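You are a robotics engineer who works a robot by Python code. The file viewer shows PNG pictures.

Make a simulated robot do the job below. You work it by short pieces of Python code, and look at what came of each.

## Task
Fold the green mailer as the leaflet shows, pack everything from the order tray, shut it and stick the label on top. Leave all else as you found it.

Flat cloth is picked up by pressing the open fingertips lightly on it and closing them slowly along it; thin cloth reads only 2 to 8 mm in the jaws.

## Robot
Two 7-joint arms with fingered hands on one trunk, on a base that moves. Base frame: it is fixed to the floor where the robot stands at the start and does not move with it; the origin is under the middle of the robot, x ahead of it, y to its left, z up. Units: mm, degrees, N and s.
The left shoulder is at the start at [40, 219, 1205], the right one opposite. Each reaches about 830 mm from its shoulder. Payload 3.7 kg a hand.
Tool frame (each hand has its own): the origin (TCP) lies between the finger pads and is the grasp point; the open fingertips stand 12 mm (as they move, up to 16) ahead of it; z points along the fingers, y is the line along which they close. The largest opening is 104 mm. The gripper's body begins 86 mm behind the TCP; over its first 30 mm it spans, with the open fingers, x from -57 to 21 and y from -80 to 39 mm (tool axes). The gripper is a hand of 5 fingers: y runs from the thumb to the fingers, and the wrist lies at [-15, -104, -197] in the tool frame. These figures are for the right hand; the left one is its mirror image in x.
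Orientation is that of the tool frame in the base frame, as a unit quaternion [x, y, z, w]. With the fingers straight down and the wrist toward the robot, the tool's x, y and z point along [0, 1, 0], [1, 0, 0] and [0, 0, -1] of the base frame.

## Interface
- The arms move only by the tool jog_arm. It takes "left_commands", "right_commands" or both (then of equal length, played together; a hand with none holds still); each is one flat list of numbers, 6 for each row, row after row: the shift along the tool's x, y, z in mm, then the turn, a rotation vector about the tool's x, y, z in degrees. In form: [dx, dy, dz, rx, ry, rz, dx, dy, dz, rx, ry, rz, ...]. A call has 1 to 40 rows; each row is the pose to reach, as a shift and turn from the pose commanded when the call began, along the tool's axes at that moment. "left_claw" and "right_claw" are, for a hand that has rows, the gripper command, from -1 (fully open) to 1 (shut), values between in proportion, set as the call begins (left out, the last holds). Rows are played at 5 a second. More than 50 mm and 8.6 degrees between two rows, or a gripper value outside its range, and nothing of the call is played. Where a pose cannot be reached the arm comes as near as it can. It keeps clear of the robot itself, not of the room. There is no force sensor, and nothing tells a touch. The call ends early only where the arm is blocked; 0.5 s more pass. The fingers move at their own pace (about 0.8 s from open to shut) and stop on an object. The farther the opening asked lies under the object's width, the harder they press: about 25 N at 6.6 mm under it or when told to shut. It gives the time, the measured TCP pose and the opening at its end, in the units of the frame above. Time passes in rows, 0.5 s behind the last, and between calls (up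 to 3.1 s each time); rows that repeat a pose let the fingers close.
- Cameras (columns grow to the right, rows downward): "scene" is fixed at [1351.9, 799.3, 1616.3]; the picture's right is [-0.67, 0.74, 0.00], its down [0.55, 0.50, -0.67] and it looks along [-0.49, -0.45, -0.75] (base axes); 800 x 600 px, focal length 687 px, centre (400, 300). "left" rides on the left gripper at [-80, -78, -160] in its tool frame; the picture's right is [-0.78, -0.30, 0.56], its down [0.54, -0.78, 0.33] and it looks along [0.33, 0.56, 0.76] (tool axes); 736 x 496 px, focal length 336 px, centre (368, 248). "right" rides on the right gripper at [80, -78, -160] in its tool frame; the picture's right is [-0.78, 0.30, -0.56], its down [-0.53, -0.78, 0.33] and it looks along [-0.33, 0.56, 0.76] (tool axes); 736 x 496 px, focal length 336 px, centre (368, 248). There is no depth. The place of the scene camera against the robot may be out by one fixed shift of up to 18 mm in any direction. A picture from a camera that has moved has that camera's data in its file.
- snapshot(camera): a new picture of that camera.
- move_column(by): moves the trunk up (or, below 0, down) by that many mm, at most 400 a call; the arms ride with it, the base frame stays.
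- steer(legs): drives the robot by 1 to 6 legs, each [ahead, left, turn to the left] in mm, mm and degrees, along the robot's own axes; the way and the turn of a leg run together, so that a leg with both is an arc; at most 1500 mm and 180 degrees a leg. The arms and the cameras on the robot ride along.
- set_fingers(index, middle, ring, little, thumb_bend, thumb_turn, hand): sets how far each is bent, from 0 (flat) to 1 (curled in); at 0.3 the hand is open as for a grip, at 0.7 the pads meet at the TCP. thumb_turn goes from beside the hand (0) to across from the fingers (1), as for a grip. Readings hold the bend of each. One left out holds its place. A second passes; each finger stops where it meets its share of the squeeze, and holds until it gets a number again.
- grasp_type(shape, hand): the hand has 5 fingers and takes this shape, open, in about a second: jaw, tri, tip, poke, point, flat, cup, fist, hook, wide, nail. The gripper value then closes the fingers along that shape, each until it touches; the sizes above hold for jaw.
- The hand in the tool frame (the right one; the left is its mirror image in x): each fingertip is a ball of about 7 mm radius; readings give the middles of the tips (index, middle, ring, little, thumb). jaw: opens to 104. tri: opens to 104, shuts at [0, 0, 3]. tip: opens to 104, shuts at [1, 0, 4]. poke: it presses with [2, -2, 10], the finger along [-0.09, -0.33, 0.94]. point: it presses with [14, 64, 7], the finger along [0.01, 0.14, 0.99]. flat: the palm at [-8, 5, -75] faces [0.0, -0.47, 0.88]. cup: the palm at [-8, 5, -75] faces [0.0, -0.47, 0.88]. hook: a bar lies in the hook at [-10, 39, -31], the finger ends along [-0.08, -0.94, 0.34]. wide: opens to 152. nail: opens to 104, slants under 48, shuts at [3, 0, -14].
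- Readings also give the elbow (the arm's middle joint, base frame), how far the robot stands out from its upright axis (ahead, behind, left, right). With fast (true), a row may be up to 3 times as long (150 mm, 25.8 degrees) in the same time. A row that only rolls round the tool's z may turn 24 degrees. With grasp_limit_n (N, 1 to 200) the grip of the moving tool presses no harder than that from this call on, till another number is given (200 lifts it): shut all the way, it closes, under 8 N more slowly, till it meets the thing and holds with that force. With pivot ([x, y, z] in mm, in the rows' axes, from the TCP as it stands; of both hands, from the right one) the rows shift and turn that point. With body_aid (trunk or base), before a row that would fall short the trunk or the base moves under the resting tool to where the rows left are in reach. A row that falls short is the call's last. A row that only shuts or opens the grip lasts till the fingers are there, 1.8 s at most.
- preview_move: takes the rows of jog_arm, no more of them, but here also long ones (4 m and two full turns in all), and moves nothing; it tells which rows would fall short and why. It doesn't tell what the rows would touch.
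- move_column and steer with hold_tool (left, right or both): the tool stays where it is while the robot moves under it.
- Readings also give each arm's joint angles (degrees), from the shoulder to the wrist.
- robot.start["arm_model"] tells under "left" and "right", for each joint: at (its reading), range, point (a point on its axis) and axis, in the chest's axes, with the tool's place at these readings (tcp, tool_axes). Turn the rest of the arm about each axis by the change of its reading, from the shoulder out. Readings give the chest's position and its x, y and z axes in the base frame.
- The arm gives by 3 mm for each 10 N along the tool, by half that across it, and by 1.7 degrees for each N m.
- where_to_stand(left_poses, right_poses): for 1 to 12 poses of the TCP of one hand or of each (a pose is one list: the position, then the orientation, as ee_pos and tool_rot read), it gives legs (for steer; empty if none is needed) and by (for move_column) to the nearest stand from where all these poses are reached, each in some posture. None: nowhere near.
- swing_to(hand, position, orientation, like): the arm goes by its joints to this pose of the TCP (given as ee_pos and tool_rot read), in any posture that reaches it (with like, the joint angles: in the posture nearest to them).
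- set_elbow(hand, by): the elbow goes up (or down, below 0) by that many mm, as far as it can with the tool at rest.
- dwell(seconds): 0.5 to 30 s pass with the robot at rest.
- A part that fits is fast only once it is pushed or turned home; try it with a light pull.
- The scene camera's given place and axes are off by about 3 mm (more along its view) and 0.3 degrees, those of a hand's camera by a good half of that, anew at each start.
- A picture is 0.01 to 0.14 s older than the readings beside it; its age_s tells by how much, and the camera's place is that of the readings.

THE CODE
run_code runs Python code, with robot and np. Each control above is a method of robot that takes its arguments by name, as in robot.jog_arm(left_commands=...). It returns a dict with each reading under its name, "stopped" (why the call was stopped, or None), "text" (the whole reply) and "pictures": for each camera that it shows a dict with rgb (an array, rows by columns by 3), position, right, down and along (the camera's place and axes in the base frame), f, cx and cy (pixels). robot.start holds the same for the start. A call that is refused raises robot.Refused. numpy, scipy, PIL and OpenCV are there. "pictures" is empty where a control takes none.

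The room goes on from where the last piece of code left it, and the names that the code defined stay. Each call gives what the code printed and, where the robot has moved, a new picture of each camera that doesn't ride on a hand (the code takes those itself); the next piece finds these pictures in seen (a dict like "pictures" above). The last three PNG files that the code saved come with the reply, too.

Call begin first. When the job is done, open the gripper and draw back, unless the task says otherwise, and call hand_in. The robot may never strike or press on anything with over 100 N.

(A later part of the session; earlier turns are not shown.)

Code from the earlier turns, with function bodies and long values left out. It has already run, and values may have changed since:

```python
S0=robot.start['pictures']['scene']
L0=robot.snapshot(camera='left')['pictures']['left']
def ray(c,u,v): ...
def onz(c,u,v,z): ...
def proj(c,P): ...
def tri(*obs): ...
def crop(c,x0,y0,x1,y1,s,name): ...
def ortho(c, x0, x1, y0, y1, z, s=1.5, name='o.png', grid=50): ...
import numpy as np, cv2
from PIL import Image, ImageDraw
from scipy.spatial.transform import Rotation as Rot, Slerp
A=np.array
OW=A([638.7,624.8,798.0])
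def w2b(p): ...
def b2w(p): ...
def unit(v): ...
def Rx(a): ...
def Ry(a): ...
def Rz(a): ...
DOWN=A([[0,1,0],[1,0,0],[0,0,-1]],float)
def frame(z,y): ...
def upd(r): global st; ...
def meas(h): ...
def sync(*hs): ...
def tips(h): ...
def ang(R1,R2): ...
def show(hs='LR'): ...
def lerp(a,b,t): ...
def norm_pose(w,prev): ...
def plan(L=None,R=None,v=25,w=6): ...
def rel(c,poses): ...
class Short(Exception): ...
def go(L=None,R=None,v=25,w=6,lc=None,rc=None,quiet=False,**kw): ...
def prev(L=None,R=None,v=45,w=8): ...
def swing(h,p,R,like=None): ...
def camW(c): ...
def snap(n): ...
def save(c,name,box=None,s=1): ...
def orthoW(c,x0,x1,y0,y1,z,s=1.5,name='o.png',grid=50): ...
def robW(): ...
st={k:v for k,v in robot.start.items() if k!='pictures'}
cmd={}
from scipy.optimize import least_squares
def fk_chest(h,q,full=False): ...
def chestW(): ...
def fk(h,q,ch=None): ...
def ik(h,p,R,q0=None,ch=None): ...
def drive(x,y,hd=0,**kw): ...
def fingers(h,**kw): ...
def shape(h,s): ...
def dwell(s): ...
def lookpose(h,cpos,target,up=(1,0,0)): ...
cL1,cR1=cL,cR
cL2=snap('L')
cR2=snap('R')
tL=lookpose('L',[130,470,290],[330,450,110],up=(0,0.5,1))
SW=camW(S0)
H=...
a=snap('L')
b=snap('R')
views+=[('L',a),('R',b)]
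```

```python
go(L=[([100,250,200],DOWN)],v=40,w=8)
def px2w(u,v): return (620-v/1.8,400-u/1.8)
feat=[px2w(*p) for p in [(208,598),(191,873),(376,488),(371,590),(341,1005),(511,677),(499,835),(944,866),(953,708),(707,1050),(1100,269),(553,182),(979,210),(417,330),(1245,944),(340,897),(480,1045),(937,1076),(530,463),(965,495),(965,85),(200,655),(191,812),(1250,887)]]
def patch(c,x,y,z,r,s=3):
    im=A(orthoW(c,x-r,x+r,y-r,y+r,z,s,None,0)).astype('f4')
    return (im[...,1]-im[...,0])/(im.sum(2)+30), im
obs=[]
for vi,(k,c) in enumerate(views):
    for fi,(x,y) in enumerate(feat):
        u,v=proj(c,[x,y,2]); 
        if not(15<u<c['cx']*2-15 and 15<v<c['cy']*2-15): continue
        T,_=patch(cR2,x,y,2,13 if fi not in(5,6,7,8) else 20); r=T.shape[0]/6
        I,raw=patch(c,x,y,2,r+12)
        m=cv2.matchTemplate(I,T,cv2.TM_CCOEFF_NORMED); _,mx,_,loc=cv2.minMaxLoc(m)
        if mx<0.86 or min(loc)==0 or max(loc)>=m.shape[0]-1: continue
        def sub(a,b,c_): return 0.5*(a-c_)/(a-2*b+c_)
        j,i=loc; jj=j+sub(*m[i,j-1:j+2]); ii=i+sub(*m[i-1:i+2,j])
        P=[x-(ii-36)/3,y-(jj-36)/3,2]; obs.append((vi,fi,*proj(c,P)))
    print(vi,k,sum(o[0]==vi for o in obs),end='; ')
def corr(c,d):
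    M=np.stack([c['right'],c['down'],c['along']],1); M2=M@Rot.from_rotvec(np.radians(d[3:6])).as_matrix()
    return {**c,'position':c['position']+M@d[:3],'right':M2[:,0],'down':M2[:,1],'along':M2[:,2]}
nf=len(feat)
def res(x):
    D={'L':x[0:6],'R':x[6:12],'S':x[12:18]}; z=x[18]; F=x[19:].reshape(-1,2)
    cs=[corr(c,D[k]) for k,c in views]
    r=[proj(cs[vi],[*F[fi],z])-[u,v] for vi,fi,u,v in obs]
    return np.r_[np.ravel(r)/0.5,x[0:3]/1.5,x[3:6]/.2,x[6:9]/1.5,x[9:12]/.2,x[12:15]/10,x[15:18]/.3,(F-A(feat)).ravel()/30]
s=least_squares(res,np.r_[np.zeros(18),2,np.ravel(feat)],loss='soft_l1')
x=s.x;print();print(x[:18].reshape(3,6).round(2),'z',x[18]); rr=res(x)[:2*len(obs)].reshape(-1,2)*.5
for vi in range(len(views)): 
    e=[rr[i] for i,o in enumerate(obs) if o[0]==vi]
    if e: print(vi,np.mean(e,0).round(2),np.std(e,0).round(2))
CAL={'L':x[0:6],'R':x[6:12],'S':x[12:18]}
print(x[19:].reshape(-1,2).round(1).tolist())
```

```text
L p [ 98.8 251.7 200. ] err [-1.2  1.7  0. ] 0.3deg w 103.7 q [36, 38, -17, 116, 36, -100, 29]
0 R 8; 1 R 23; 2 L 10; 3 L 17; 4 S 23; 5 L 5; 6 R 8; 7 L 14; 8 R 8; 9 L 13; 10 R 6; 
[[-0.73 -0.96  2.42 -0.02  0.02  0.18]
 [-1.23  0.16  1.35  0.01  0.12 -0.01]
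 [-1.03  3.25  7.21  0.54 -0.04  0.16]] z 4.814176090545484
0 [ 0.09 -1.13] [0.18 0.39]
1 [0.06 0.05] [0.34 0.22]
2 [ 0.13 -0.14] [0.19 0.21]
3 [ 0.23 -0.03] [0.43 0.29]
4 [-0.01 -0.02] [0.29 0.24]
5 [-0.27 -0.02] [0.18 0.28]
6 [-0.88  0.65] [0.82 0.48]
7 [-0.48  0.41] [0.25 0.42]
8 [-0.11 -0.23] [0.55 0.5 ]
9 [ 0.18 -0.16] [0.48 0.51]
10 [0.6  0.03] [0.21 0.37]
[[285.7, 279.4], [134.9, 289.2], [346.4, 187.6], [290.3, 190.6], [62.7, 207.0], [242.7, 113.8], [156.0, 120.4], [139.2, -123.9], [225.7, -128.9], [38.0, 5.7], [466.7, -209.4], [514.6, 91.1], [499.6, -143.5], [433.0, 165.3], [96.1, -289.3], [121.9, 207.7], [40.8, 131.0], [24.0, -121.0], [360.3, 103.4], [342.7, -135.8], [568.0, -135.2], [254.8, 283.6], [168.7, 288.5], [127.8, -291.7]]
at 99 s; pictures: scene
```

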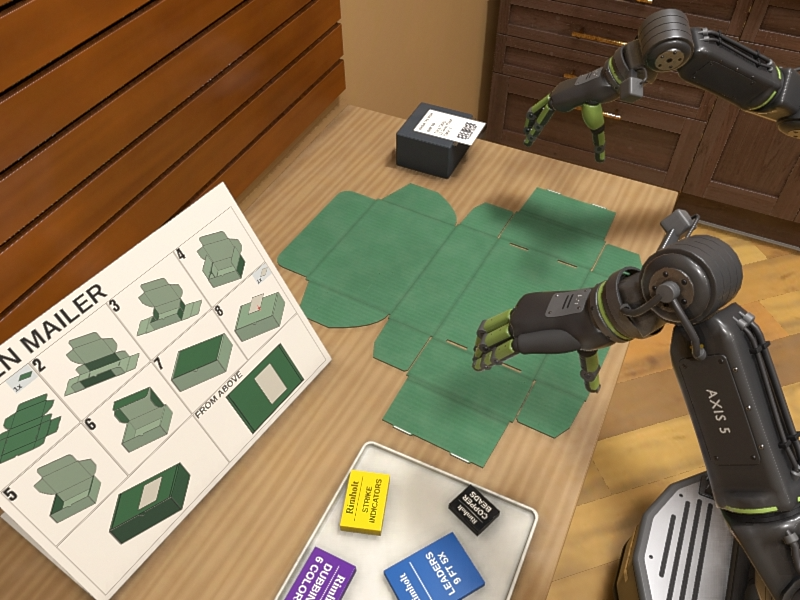

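```python
OW[2]=801.0
for k,c in views: c['position']=c['position']-[0,0,3]
for c in (cL2,): c['position']=c['position']-[0,0,3]
sync()
def snap(n):
    nn={'L':'left','R':'right','S':'scene'}[n]
    r=upd(robot.snapshot(camera=nn)); return corr(camW(r['pictures'][nn]),CAL[n])
def inframe(c,p,R):
    return {**c,'position':R.T@(c['position']-p),'right':R.T@c['right'],'down':R.T@c['down'],'along':R.T@c['along']}
Bp=A([190.9,-4.6,0]);BR=Rz(-3.8)
c=inframe(corr(cR2,CAL['R']),Bp,BR)
orthoW(c,-180,420,-40,320,1.8,2.5,'o.png',grid=20)
c=inframe(corr(views[7][1],CAL['L']),Bp,BR)
orthoW(c,-180,420,-320,40,1.8,2.5,'o2.png',grid=20)
```

```text
at 99 s; pictures: o.png, o2.png
```

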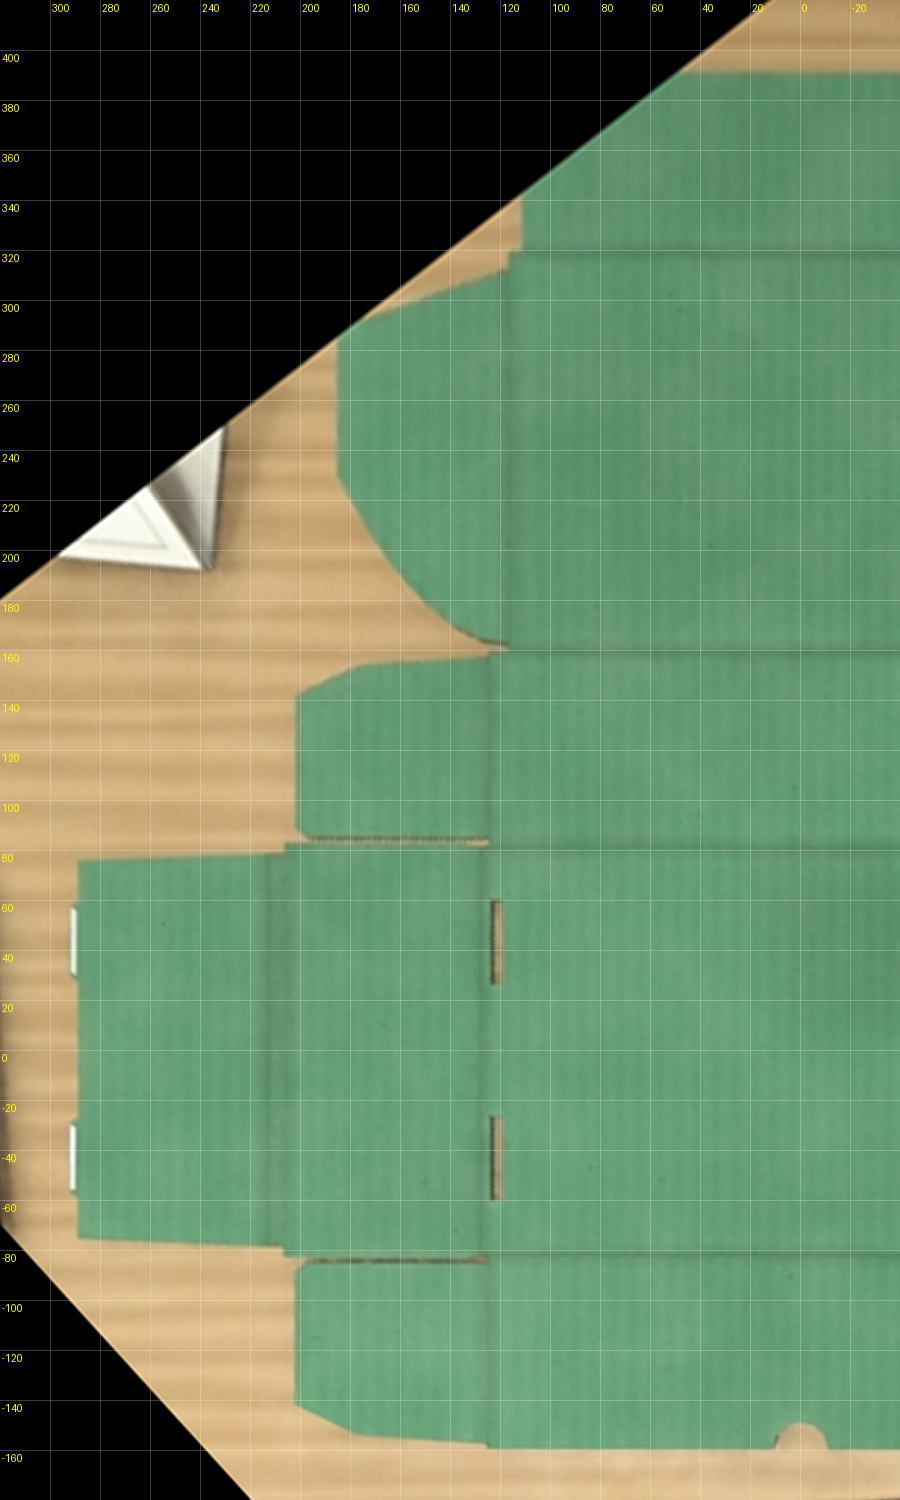

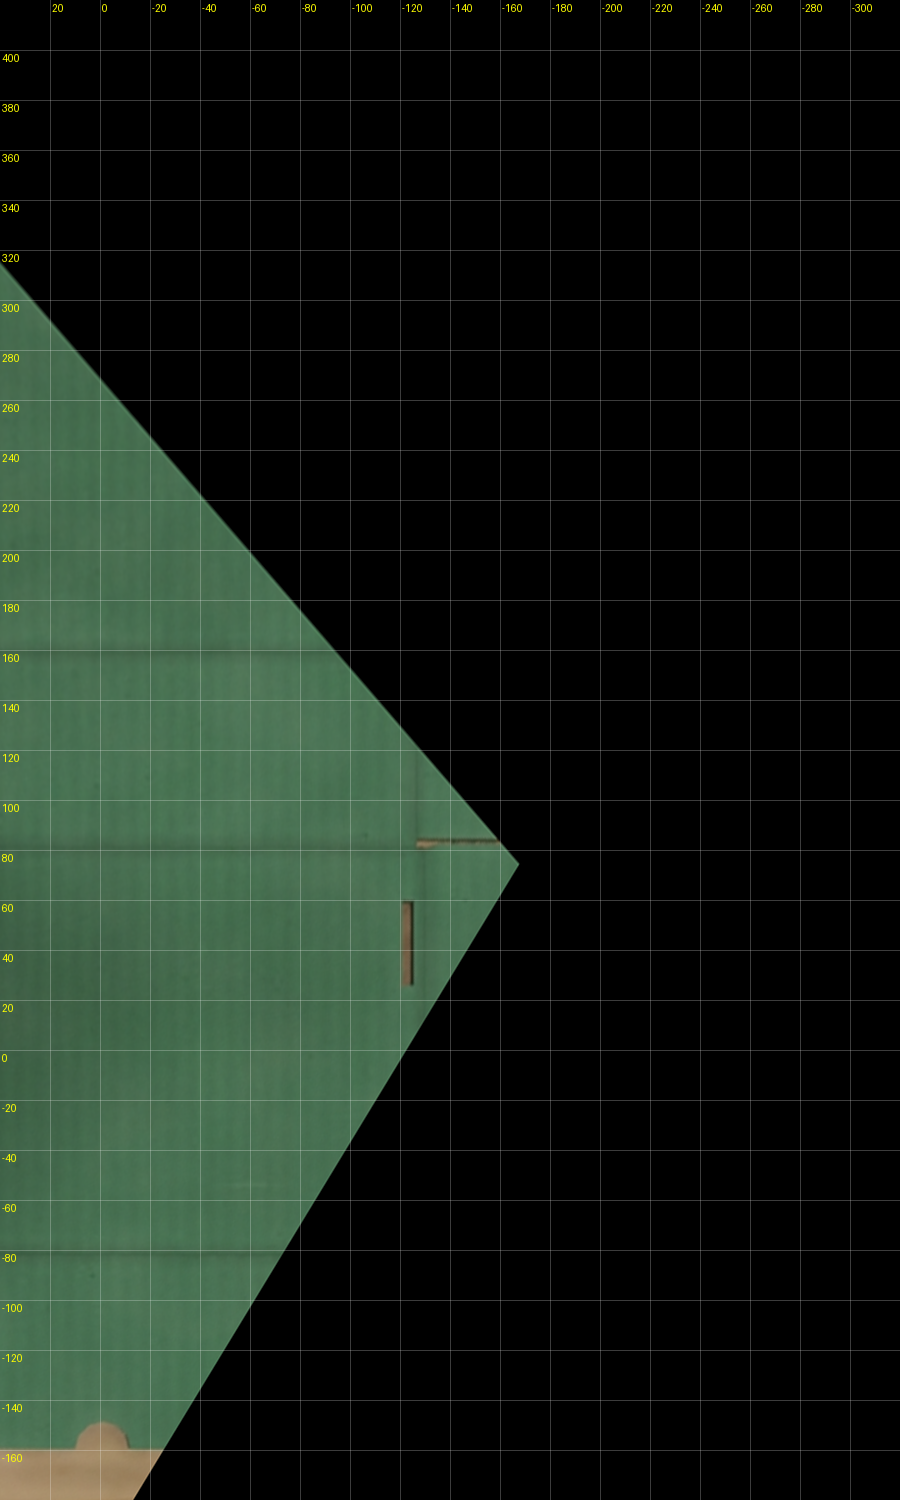

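```python
tR=(A([100,-70,170.]),DOWN)
tL=lookpose('L',[60,170,230],[90,-70,200],up=(-0.6,0,1)); print(tL[0],ik('L',*tL))
tL=lookpose('L',[60,170,260],[130,-70,150],up=(0.3,0,1)); print(tL[0],ik('L',*tL))
tL=lookpose('L',[60,170,260],[150,-40,150],up=(0.6,0,1)); print(tL[0],ik('L',*tL))
tL=(A([100,170,150.]),Rz(-45)@Ry(-25)@DOWN); print(ik('L',*tL))
go(R=[tR],v=40)
```

```text
[ 98.28764598 -13.14030661 174.52311959] (array([ 47.35784577,  14.24980299, -31.40931732,  58.77200724, 116.77674392, -85.30242976, -77.26525552]), 0.0024417691673403754)
[ 92.34743928  10.24700188 152.684471  ] (array([ 34.1730969 ,  18.03282329, -23.06380327,  71.8443028 , 106.57293344, -71.84655151, -23.78078735]), 0.0011291098871278541)
[104.57488882  14.82506198 150.37419146] (array([ 27.92644226,  18.1463551 , -18.97825649,  78.68556653, 100.63498342, -63.02504005,  -8.49599296]), 0.0008049771872822323)
(array([ 20.16340767,  47.89802429, -20.34816506, 111.14927414,  71.81809691, -47.61311645, -19.0450729 ]), 0.001787462284018361)
R p [101.7 -69.5 167.7] err [ 1.7  0.5 -2.3] 0.4deg w 97.9 q [47, 15, -46, 109, 18, -105, 50]
at 103 s; pictures: scene
```

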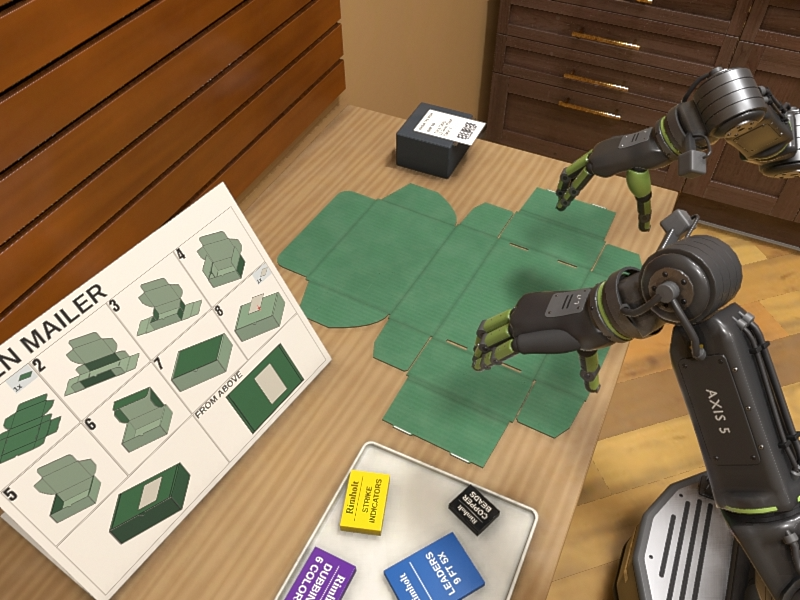

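```python
go(L=[(A([130,90,150.]),Rz(-40)@Ry(-35)@DOWN)],v=40,w=8)
def sideview(c,h,x=5,s=2.2,yr=(-120,130),zr=(-170,30)):
    p,R=meas(h); ct=inframe(c,p,R)
    # plane x=const of tool; picture: left=+y, down=+z
    F=np.stack([[0,0,-1],[0,1,0],[1,0,0]],1).astype(float)
    c2=inframe(ct,np.zeros(3),F)
    return orthoW(c2,-zr[1],-zr[0],yr[0],yr[1],x,s,None,20)
def tile(ims,n,name):
    w=max(i.width for i in ims);h=max(i.height for i in ims)
    T=Image.new('RGB',(w*min(n,len(ims)),h*((len(ims)+n-1)//n)))
    for i,im in enumerate(ims): T.paste(im,((i%n)*w,(i//n)*h))
    T.save(name)
ims=[]
def rec(t):
    dwell(1.5); c=snap('L'); ims.append(sideview(c,'R')); print(t,st['right_width'],st['right_bend'],st['right_fingertips']); return c
c=rec('jaw'); save(c,'l.png')
shape('R','point');rec('point')
shape('R','poke');rec('poke')
shape('R','flat');rec('flat')
shape('R','nail');go(R=[None],rc=0.4,quiet=True);rec('nail30')
go(R=[None],rc=1,quiet=True);rec('nail0')
tile(ims,3,'t.png')
```

```text
L p [130.6  90.8 148.6] err [ 0.6  0.8 -1.4] 0.3deg w 103.7 q [20, 33, -24, 111, 50, -40, -9]
jaw 97.9 [0.3, 0.3, 0.3, 0.3, 0.35, 0.97] [[6.3, 58.3, 2.9], [-11.2, 59.6, 4.4], [-27.2, 59.4, -0.1], [-42.9, 57.0, -19.6], [-0.1, -58.4, 1.4]]
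point 0.0 [0.29, 1.0, 1.0, 1.0, 1.0, 0.87] [[12.8, 58.4, 2.8], [-10.6, -7.5, -56.3], [-25.2, -9.8, -62.0], [-36.0, -9.3, -67.7], [18.4, 30.6, -27.1]]
poke 0.0 [0.71, 0.93, 0.95, 0.96, 1.0, 1.0] [[2.4, 0.5, 3.9], [-9.8, -3.7, -47.1], [-25.1, -7.3, -55.1], [-37.1, -8.1, -61.6], [6.6, -2.9, -40.8]]
flat 0.0 [0.01, 0.0, 0.0, 0.02, 0.7, 0.0] [[10.1, 93.9, -21.3], [-10.6, 106.2, -19.6], [-32.6, 98.0, -23.6], [-54.1, 72.4, -32.2], [39.7, 56.3, -47.3]]
nail30 30.4 [0.7, 0.93, 0.95, 0.96, 0.5, 1.0] [[2.0, 23.2, -13.2], [-8.8, -4.3, -46.7], [-25.2, -6.5, -55.0], [-37.2, -7.0, -61.6], [2.4, -22.3, -15.8]]
nail0 0.1 [0.77, 1.0, 1.0, 1.0, 0.52, 1.0] [[3.9, 3.1, -14.3], [-8.4, -1.7, -59.8], [-24.6, -5.3, -64.9], [-36.9, -6.3, -70.0], [2.6, -7.1, -15.3]]
at 126 s; pictures: scene, l.png, t.png
```

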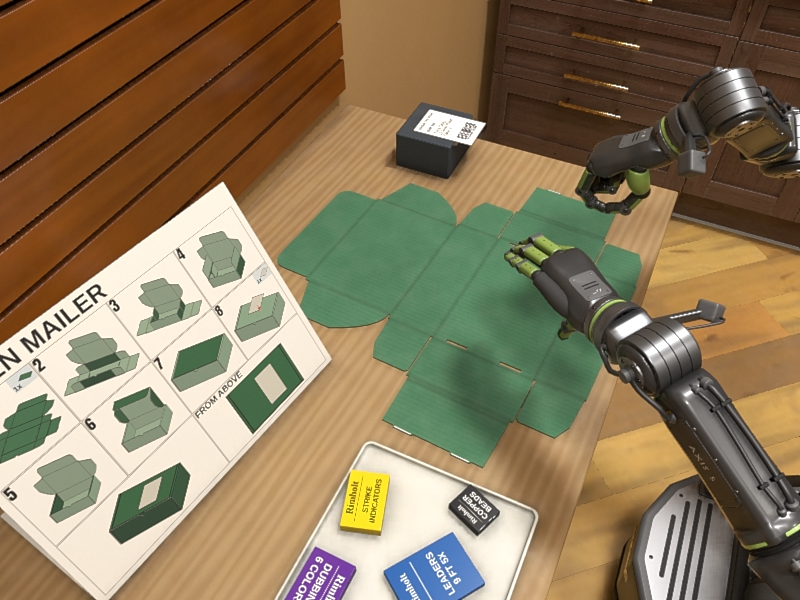

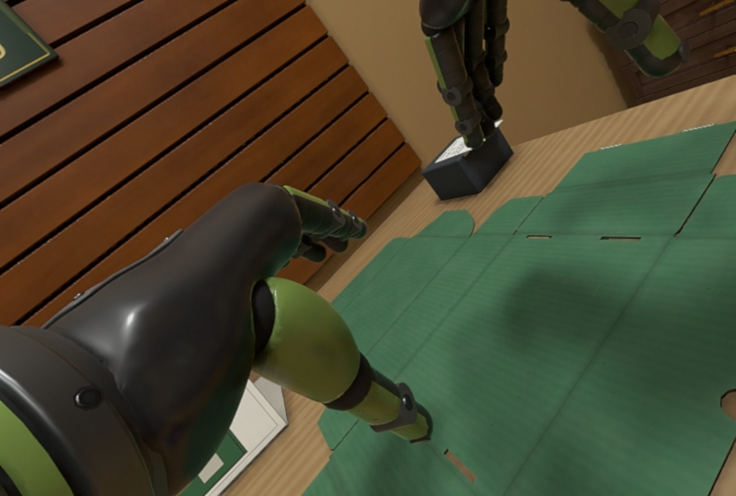

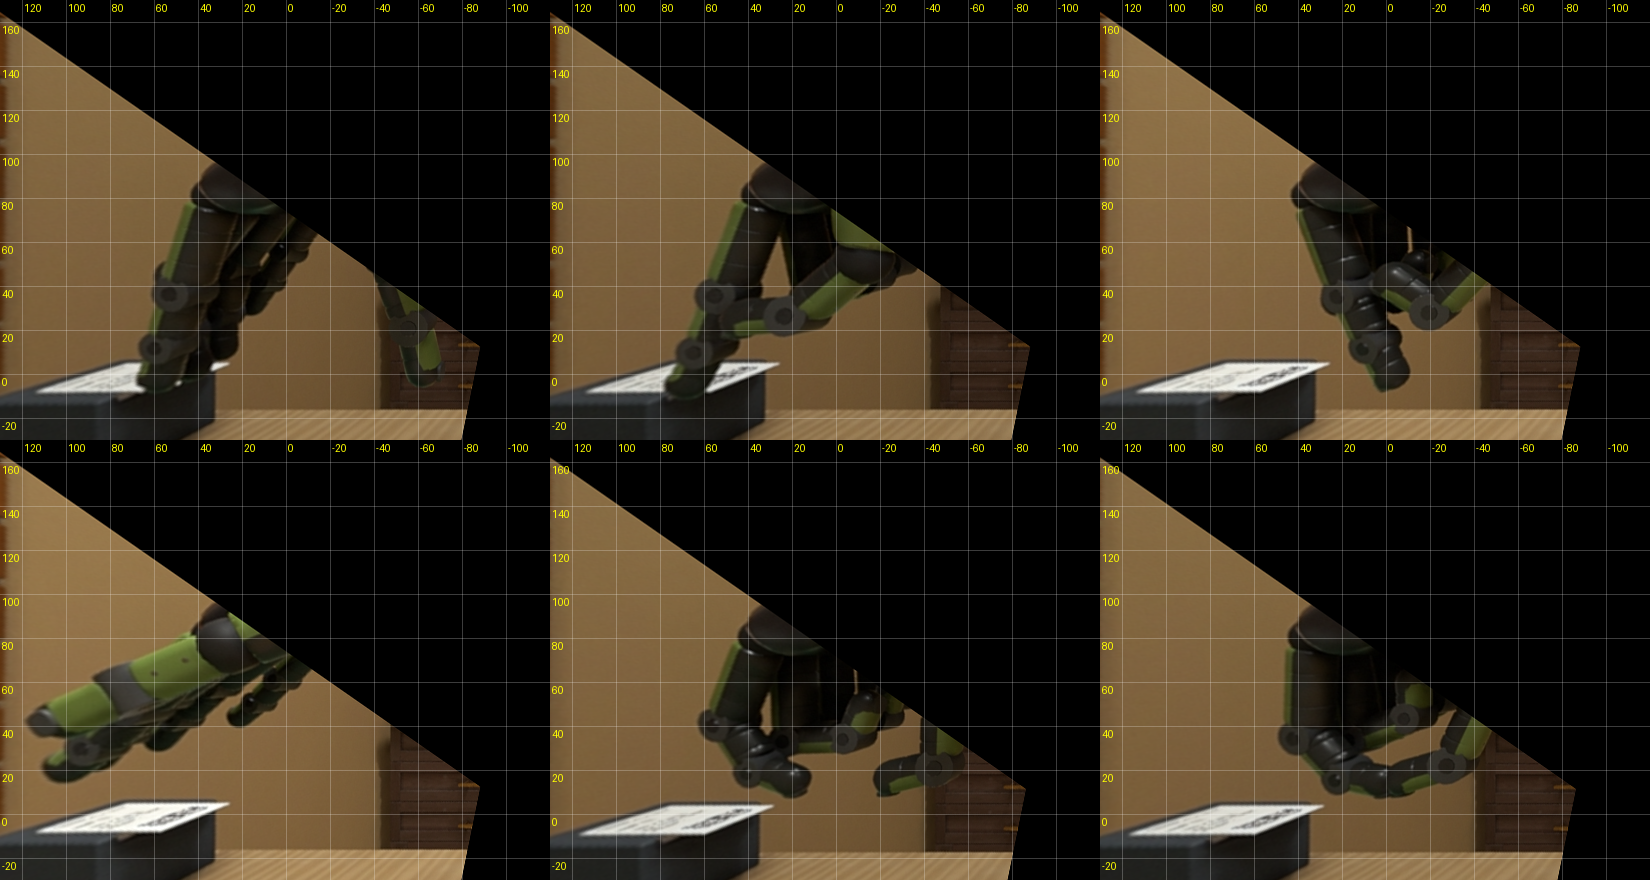

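```python
shape('R','point')
go(R=[([60,-300,170],DOWN)],v=40,w=8)
RL=Rz(-20)@DOWN
go(L=[([195,10,120],RL)],v=40,w=8)
go(L=[[195,10,24]],v=25)
for z in [18,15,13,11,9]:
    go(L=[[195,10,z]],quiet=True); print(z,(meas('L')[0]-cmd['L'][0]).round(1),tips('L')[:,2].round(1),st['left_fingertips'][0],st['left_fingertips'][4])
```

```text
R p [  58.5 -299.4  168.1] err [-1.5  0.6 -1.9] 0.5deg w 0.1 q [27, 51, -18, 124, 42, -90, 36]
L p [196.1   9.8 119.9] err [ 1.1 -0.2 -0.1] 0.6deg w 103.7 q [50, 8, -42, 80, 26, -79, 21]
L p [195.6  10.6  24.7] err [0.6 0.6 0.7] 0.5deg w 103.7 q [44, 7, -44, 72, 22, -66, 20]
18 [-0.1 -0.9  0.5] [14.4 14.2 18.4 36.7 16.4] [-5.3, 57.8, 3.8] [0.5, -59.3, 2.4]
15 [-0.2  0.2 -0.1] [10.9 10.7 14.9 33.2 12.7] [-5.3, 57.8, 3.8] [0.5, -59.3, 2.4]
13 [-0.3 -0.3  0.7] [ 9.8  9.6 13.8 32.1 11.4] [-5.3, 57.8, 3.8] [0.5, -59.3, 2.4]
11 [-0.3  0.   2.2] [ 9.4  9.3 13.5 31.8 10.8] [-5.3, 57.8, 3.8] [0.5, -59.3, 2.4]
9 [0.3 0.2 3.1] [ 8.7  8.5 12.7 31.   9.3] [-5.3, 57.8, 3.8] [0.5, -59.3, 2.4]
at 136 s; pictures: scene
```

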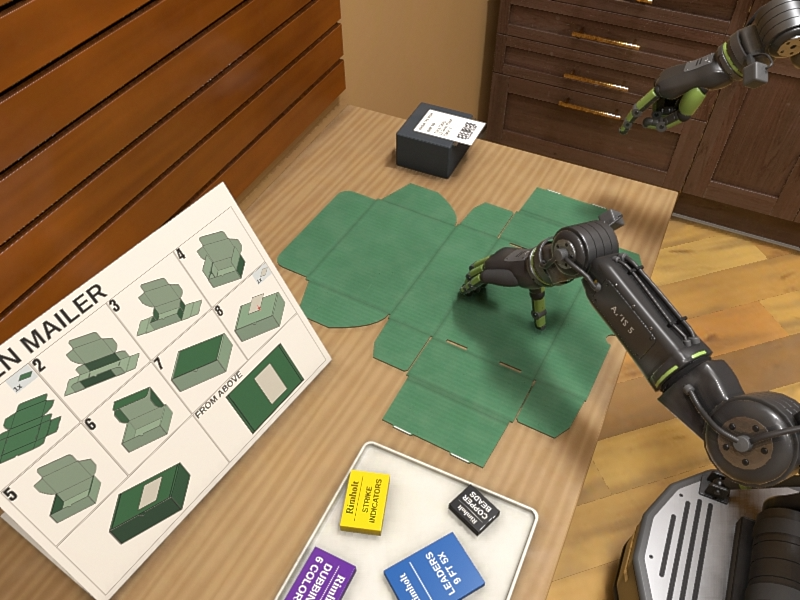

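```python
lib3=r'''
# blank model. angles in degrees (fold toward the inside)
def blank(p,yaw,a,Rextra=None):
    g=lambda k:a.get(k,0.0)
    def T(R,t): M=np.eye(4);M[:3,:3]=R;M[:3,3]=t;return M
    B=T(Rz(yaw)@(Rextra if Rextra is not None else np.eye(3)),[p[0],p[1],p[2] if len(p)>2 else 1.0]); out={}
    def put(n,M,pts): out[n]=(A([[x,y,0,1] for x,y in pts])@M.T)[:,:3]; out['_'+n]=M
    put('base',B,[(-81,-128),(-81,128),(81,128),(81,-128)])
    F=B@T(Ry(g('f')),[-81,0,0]); put('f',F,[(0,-125),(0,125),(-78,125),(-78,10),(-68,0),(-78,-10),(-78,-125)])
    K=B@T(Ry(-g('b')),[81,0,0]); put('b',K,[(0,-125),(0,125),(78,125),(78,-125)])
    D=K@T(Ry(-g('lid')),[78,0,0]); put('lid',D,[(0,-117),(0,117),(160,117),(160,-117)])
    U=D@T(Ry(-g('t')),[160,0,0]); put('t',U,[(0,-111),(0,111),(54,111),(67,106),(72,93),(72,-93),(67,-106),(54,-111)])
    for s,n in ((1,'L'),(-1,'R')):
        ear=[(4,0),(4,72),(8,77),(61,77),(73,53),(76,0)]
        put('fe'+n,F@T(Rx(s*g('fe'+n)),[0,s*125,0]),[(-x,s*y) for x,y in ear])
        put('be'+n,K@T(Rx(s*g('be'+n)),[0,s*125,0]),[(x,s*y) for x,y in ear])
        put('d'+n,D@T(Rx(s*g('d'+n)),[0,s*117,0]),[(x,s*y) for x,y in [(3,0),(5,14),(21,33),(45,53),(71,68),(130,68),(153,0)]])
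        O=B@T(Rx(s*g('o'+n)),[0,s*128,0]); put('o'+n,O,[(-83,0),(83,0),(83,s*78),(-83,s*78)])
        S_=O@T(Rx(s*g('s'+n)),[0,s*78,0]); put('s'+n,S_,[(-78,0),(78,0),(78,s*7),(-78,s*7)])
        put('i'+n,S_@T(Rx(s*g('i'+n)),[0,s*7,0]),[(-78,0),(78,0),(75,s*76),(-75,s*76)])
        for k,x in (('a',27),('b',-60)): put('slot'+k+n,B,[(x,s*119.5),(x+33,s*119.5),(x+33,s*124),(x,s*124)])
    return out
def overlay(c,name=None,box=None,s=2,m=None,col=(255,255,0,200),pts=None,only=None):
    m=m or blank(BP,BY,AN,BX); box=box or (0,0,c['rgb'].shape[1],c['rgb'].shape[0])
    im=save(c,None,box,s); d=ImageDraw.Draw(im,'RGBA')
    for k,P in m.items():
        if k[0]=='_' or (only and k not in only): continue
        for a,b in zip(P,np.roll(P,1,0)):
            n=max(2,int(np.linalg.norm(a-b)/6))
            for t in np.linspace(0,1,n):
                q=a+(b-a)*t
                if (q-c['position'])@c['along']<10: continue
                u,v=(proj(c,q)-box[:2])*s; d.ellipse([u-.8,v-.8,u+.8,v+.8],fill=col)
    for q in (pts if pts is not None else []):
        u,v=(proj(c,q)-box[:2])*s; d.ellipse([u-3,v-3,u+3,v+3],outline=(255,0,0,255))
    if name: im.save(name)
    return im
def bw(q): return Rz(BY)@A(q,float)+[BP[0],BP[1],0]
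def wb(q): return Rz(-BY)@(A(q,float)-[BP[0],BP[1],0])
'''
exec(lib3)
BP=A([190.9,-4.6]);BY=-3.8;AN={};BX=None
p,R=cmd['L']; tgt=A([126,-10,0.]); pn=Rz(3.8)@(p-[*BP,0])+tgt
go(L=[(pn,Rz(3.8)@R)],v=8)
BP=tgt[:2].copy();BY=0
overlay(snap('S'),'s.png',(250,130,700,520),2.5); overlay(snap('R'),'r.png',s=1.5)
```

```text
L p [130.2   4.8  12.1] err [1.1 0.  3.1] 0.9deg w 103.7 q [34, 11, -46, 89, 13, -72, 31]
at 138 s; pictures: scene, s.png, r.png
```

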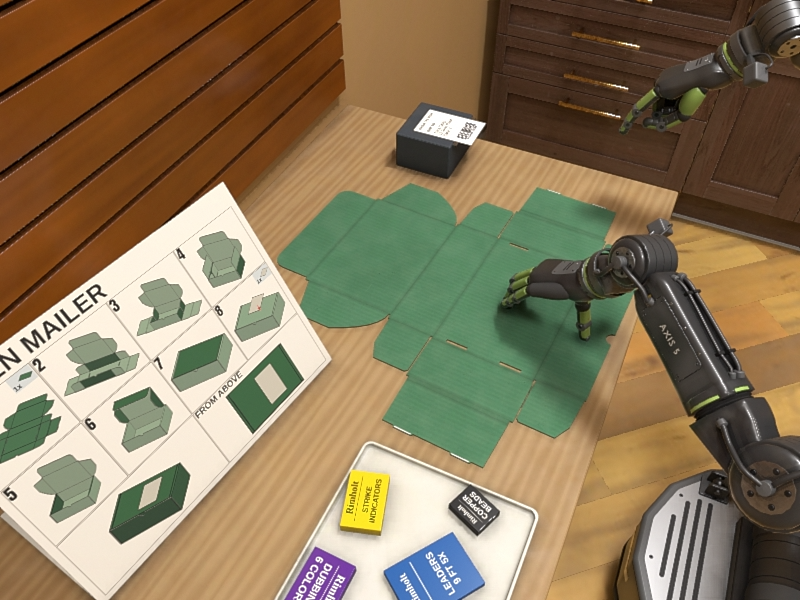

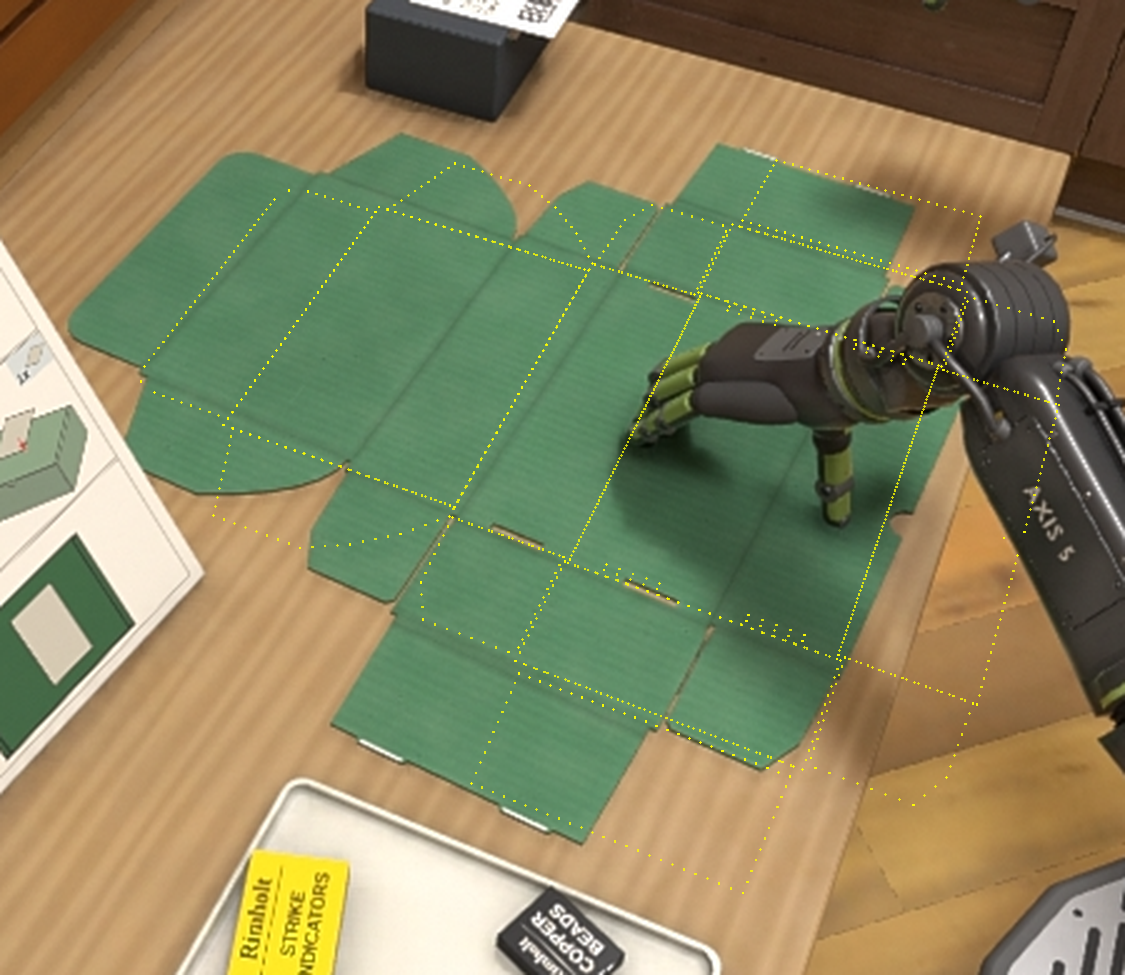

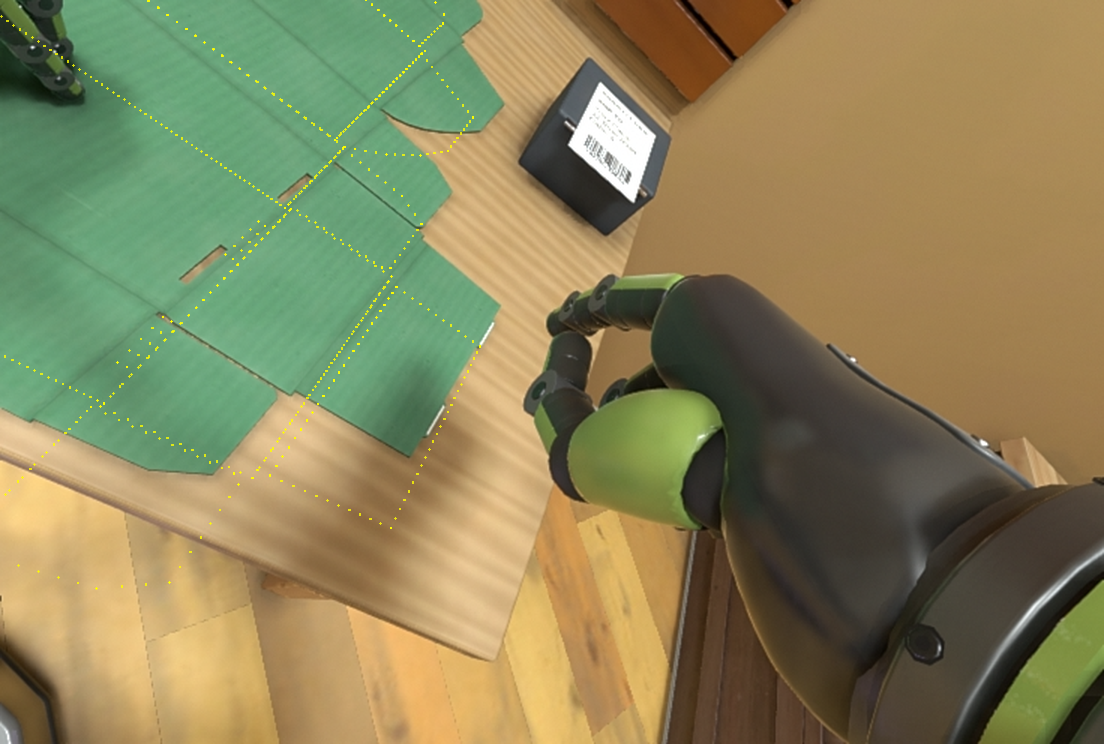

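```python
BP=A([190.9,-4.6]);BY=-3.8
p,R=cmd['L']
go(L=[p+[0,0,30]],quiet=True)
RL=Rz(-50)@DOWN
go(L=[(bw([35,60,40]),RL)],lc=0.3,v=30,w=8)
go(L=[bw([35,60,16]),bw([35,60,9])],v=10); print(tips('L').round(1))
shape('R','nail'); go(R=[(bw([-150,-90,80]),Rz(BY+10)@DOWN)],rc=0.3,v=35,w=8); dwell(1)
print(st['right_bend'],st['right_fingertips'])
fingers('R',index=0.0); dwell(1)
print(st['right_bend'],st['right_fingertips'])
c=snap('R'); overlay(c,'r.png',s=2)
```

```text
L p [228.2  52.7  39.5] err [-1.6 -0.3 -0.5] 0.4deg w 35.5 q [54, 11, -42, 54, 56, -62, -29]
L p [229.5  52.1  14.6] err [-0.3 -0.9  5.6] 0.5deg w 36.6 q [53, 9, -42, 49, 57, -58, -33]
[[240.   30.2  10.9]
 [253.9  40.8  11.3]
 [267.   50.   14.7]
 [280.4  58.8  26.7]
 [212.8  72.4  10.9]]
R p [ 36.3 -85.2  76.7] err [ 1.  -0.8 -3.3] 0.2deg w 35.6 q [30, 23, -48, 120, 12, -95, 48]
[0.66, 0.93, 0.95, 0.96, 0.47, 1.0] [[1.2, 25.5, -13.3], [-9.2, -4.7, -46.5], [-24.8, -6.1, -55.4], [-37.1, -7.6, -62.5], [0.7, -25.7, -15.3]]
[0.14, 0.93, 0.95, 0.96, 0.43, 1.0] [[9.9, 82.1, -16.2], [-9.2, -4.7, -46.5], [-24.8, -6.1, -55.4], [-37.1, -7.6, -62.5], [0.7, -25.7, -15.3]]
at 149 s; pictures: scene, r.png
```

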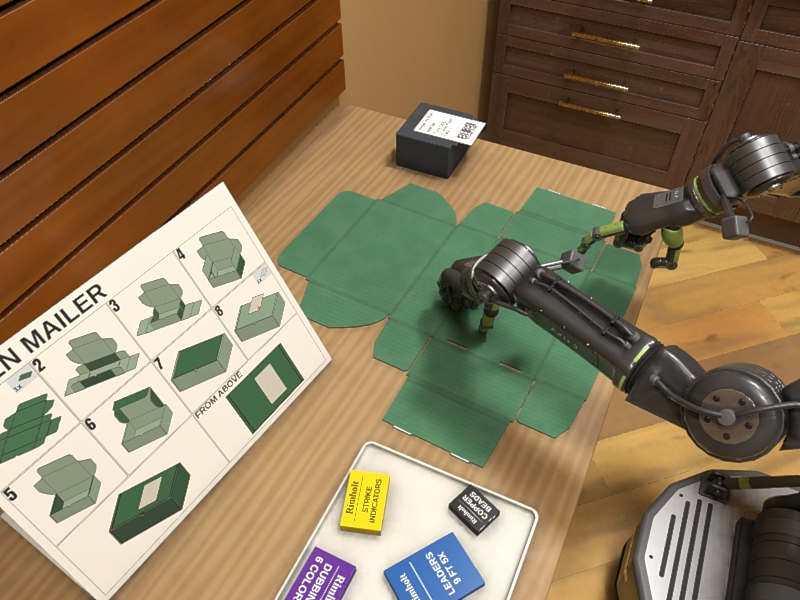

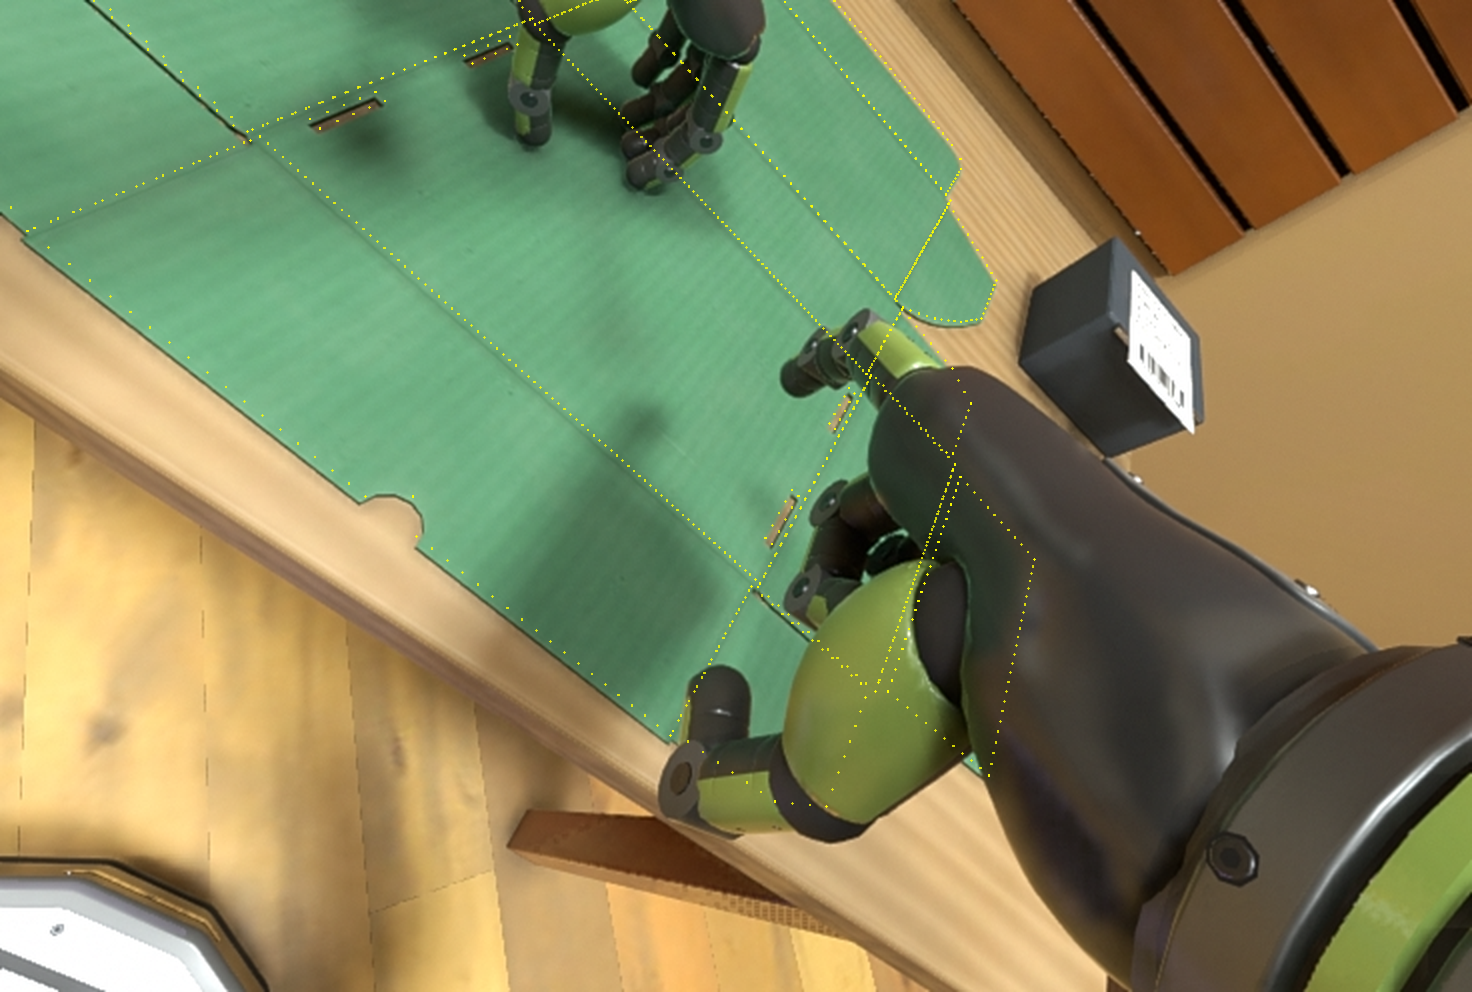

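```python
fingers('R',index=0.0);fingers('R',index=0.0); print(st['right_bend'],st['right_fingertips'])
go(L=[bw([35,60,11])],quiet=True)
def at(P,R,off): return (A(P,float)-R@A(off,float),R)
TN=A(st['right_fingertips'][4])
RR=Rz(BY)@Ry(-2)@DOWN
go(R=[at(bw([-174,-50,25]),RR,TN)],v=20)
for z in [14,11,9,8,7,6]:
    go(R=[at(bw([-174,-50,z]),RR,TN)],quiet=True); print(z,(meas('R')[0]-cmd['R'][0]).round(1),wb(tips('R')[4]).round(1),tips('R')[0,2].round(1))
    if (meas('R')[0]-cmd['R'][0])[2]>1.3 and z<10: break
c=snap('R'); overlay(c,'r.png',(200,230,520,470),s=4)
```

```text
[0.01, 0.93, 0.95, 0.96, 0.44, 1.0] [[12.1, 95.9, -24.5], [-9.2, -4.7, -46.5], [-24.8, -6.1, -55.4], [-37.1, -7.6, -62.5], [0.7, -25.7, -15.3]]
R p [ 40.6 -44.6   8.7] err [ 0.5  0.8 -1.9] 0.4deg w 107.4 q [24, 14, -55, 108, -6, -90, 60]
14 [ 0.2  0.1 -2.7] [-173.8  -49.8   11.2] 25.0
11 [-0.   0.6 -1.3] [-174.1  -49.3    9.6] 23.4
9 [ 1.  -0.  -1.9] [-173.   -49.8    7. ] 20.8
8 [ 0.9 -0.1 -1.1] [-173.1  -49.9    6.8] 20.7
7 [ 1.5  0.2 -0.2] [-172.5  -49.7    6.8] 20.4
6 [1.5 0.3 0.7] [-172.5  -49.6    6.7] 20.3
at 156 s; pictures: scene, r.png
```

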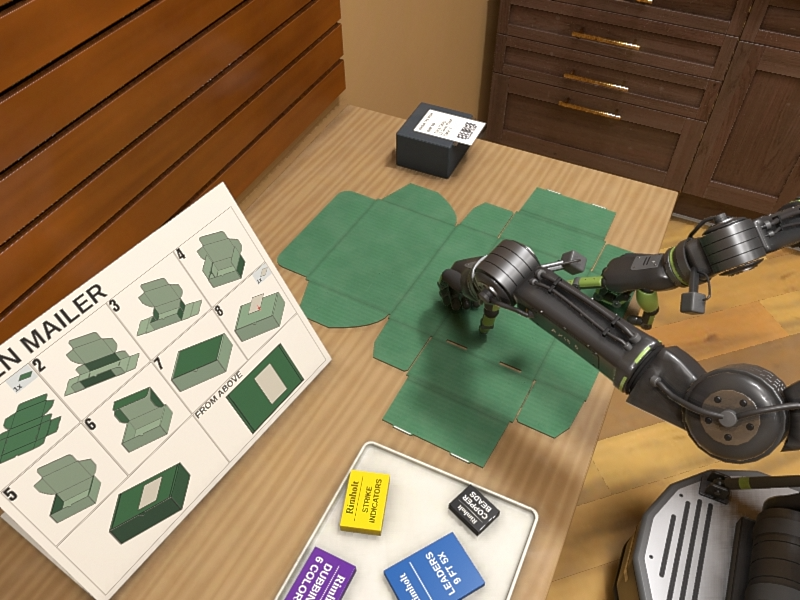

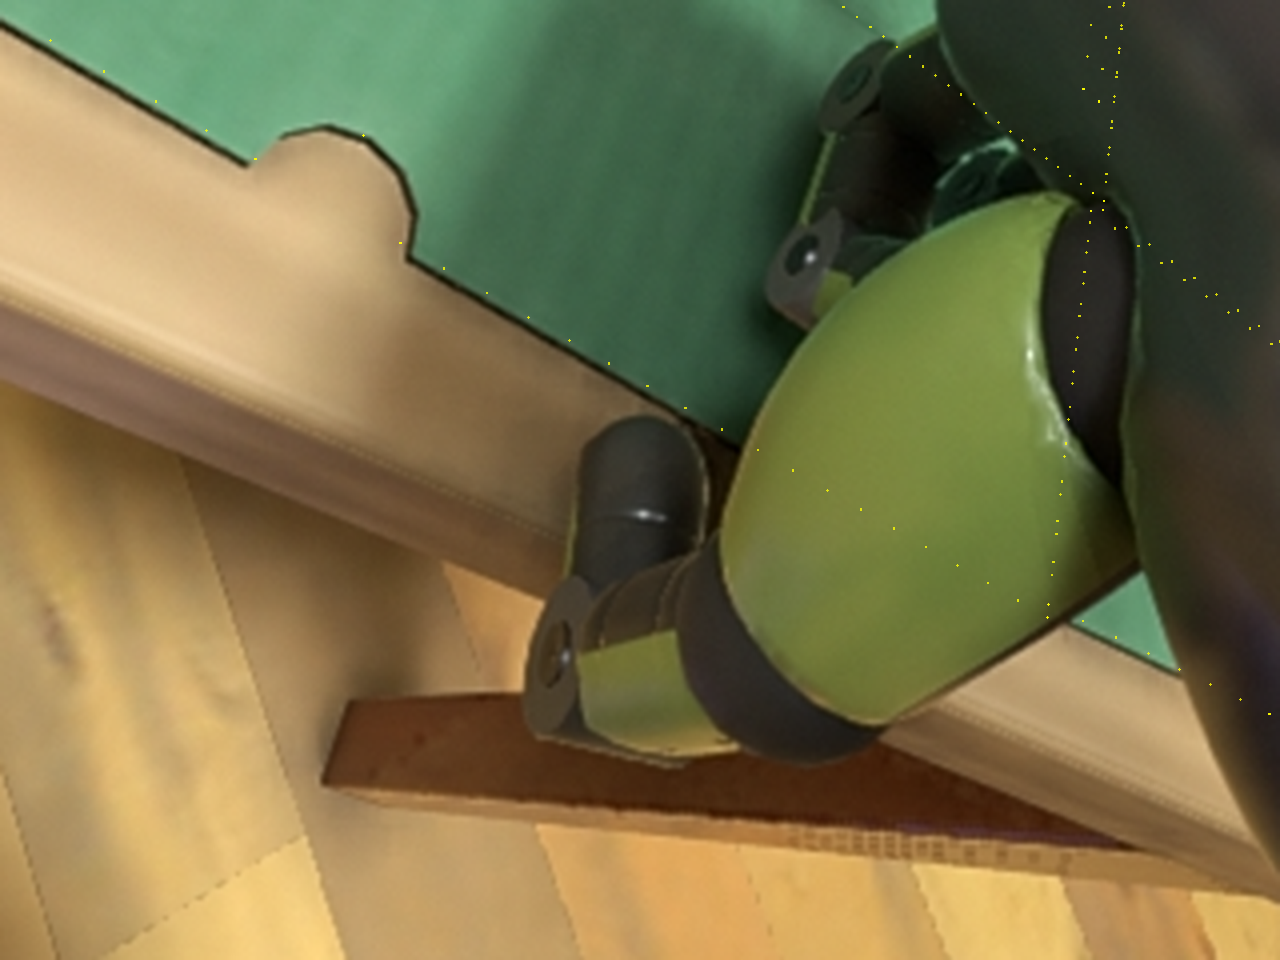

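```python
for x in [-170,-167,-164,-161,-158]:
    go(R=[at(bw([x,-50,6.5]),RR,TN)],v=2,quiet=True); print(x,(meas('R')[0]-cmd['R'][0]).round(1),wb(tips('R')[4]).round(1),st['right_fingertips'][4])
    if (meas('R')[0]-cmd['R'][0])[0]<-3: break
c=snap('R'); overlay(c,'r.png',(200,230,520,470),s=3)
```

```text
-170 [ 0.6  0.4 -0. ] [-170.8  -49.1    5.7] [1.1, -27.1, -14.6]
-167 [0.9 0.3 0.2] [-167.5  -49.2    5.9] [1.1, -27.1, -14.6]
-164 [-0.3  0.1  0.7] [-165.9  -49.4    6.5] [1.2, -27.3, -14.7]
-161 [-1.8 -0.1  0.6] [-164.3  -49.7    6.5] [1.2, -27.3, -14.7]
-158 [-0.1 -0.1  1. ] [-159.7  -49.6    6.9] [1.2, -27.3, -14.7]
at 160 s; pictures: scene, r.png
```

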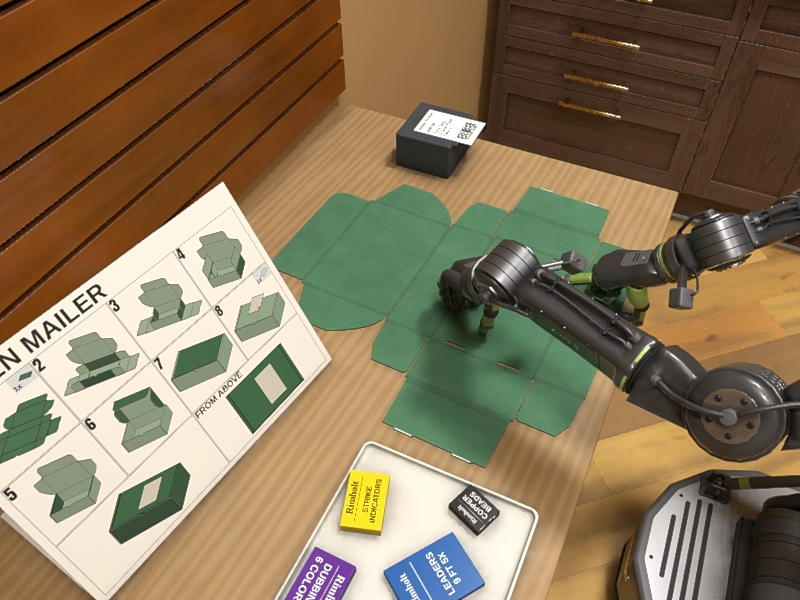

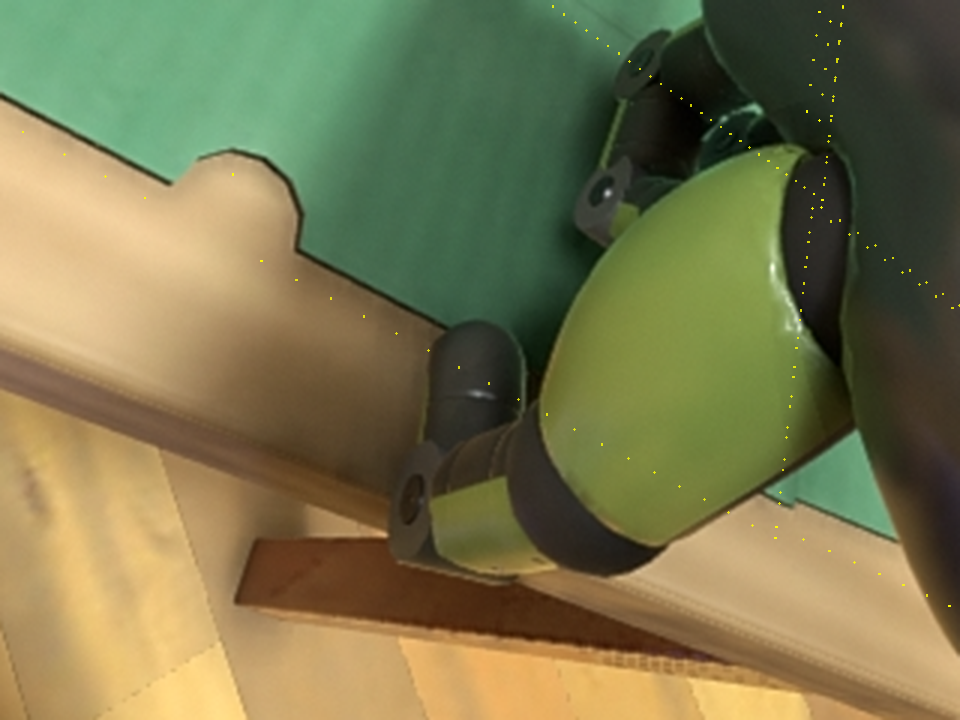

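```python
go(R=[at(bw([-157,-50,12]),RR,TN),at(bw([-155,-50,22]),RR,TN)],v=2)
c=snap('R'); overlay(c,'r.png',(100,130,520,470),s=2.5)
```

```text
R p [ 60.3 -47.5   5.7] err [ 1.3 -0.9 -1.9] 0.4deg w 107.9 q [27, 14, -54, 104, -4, -87, 59]
at 162 s; pictures: scene, r.png
```

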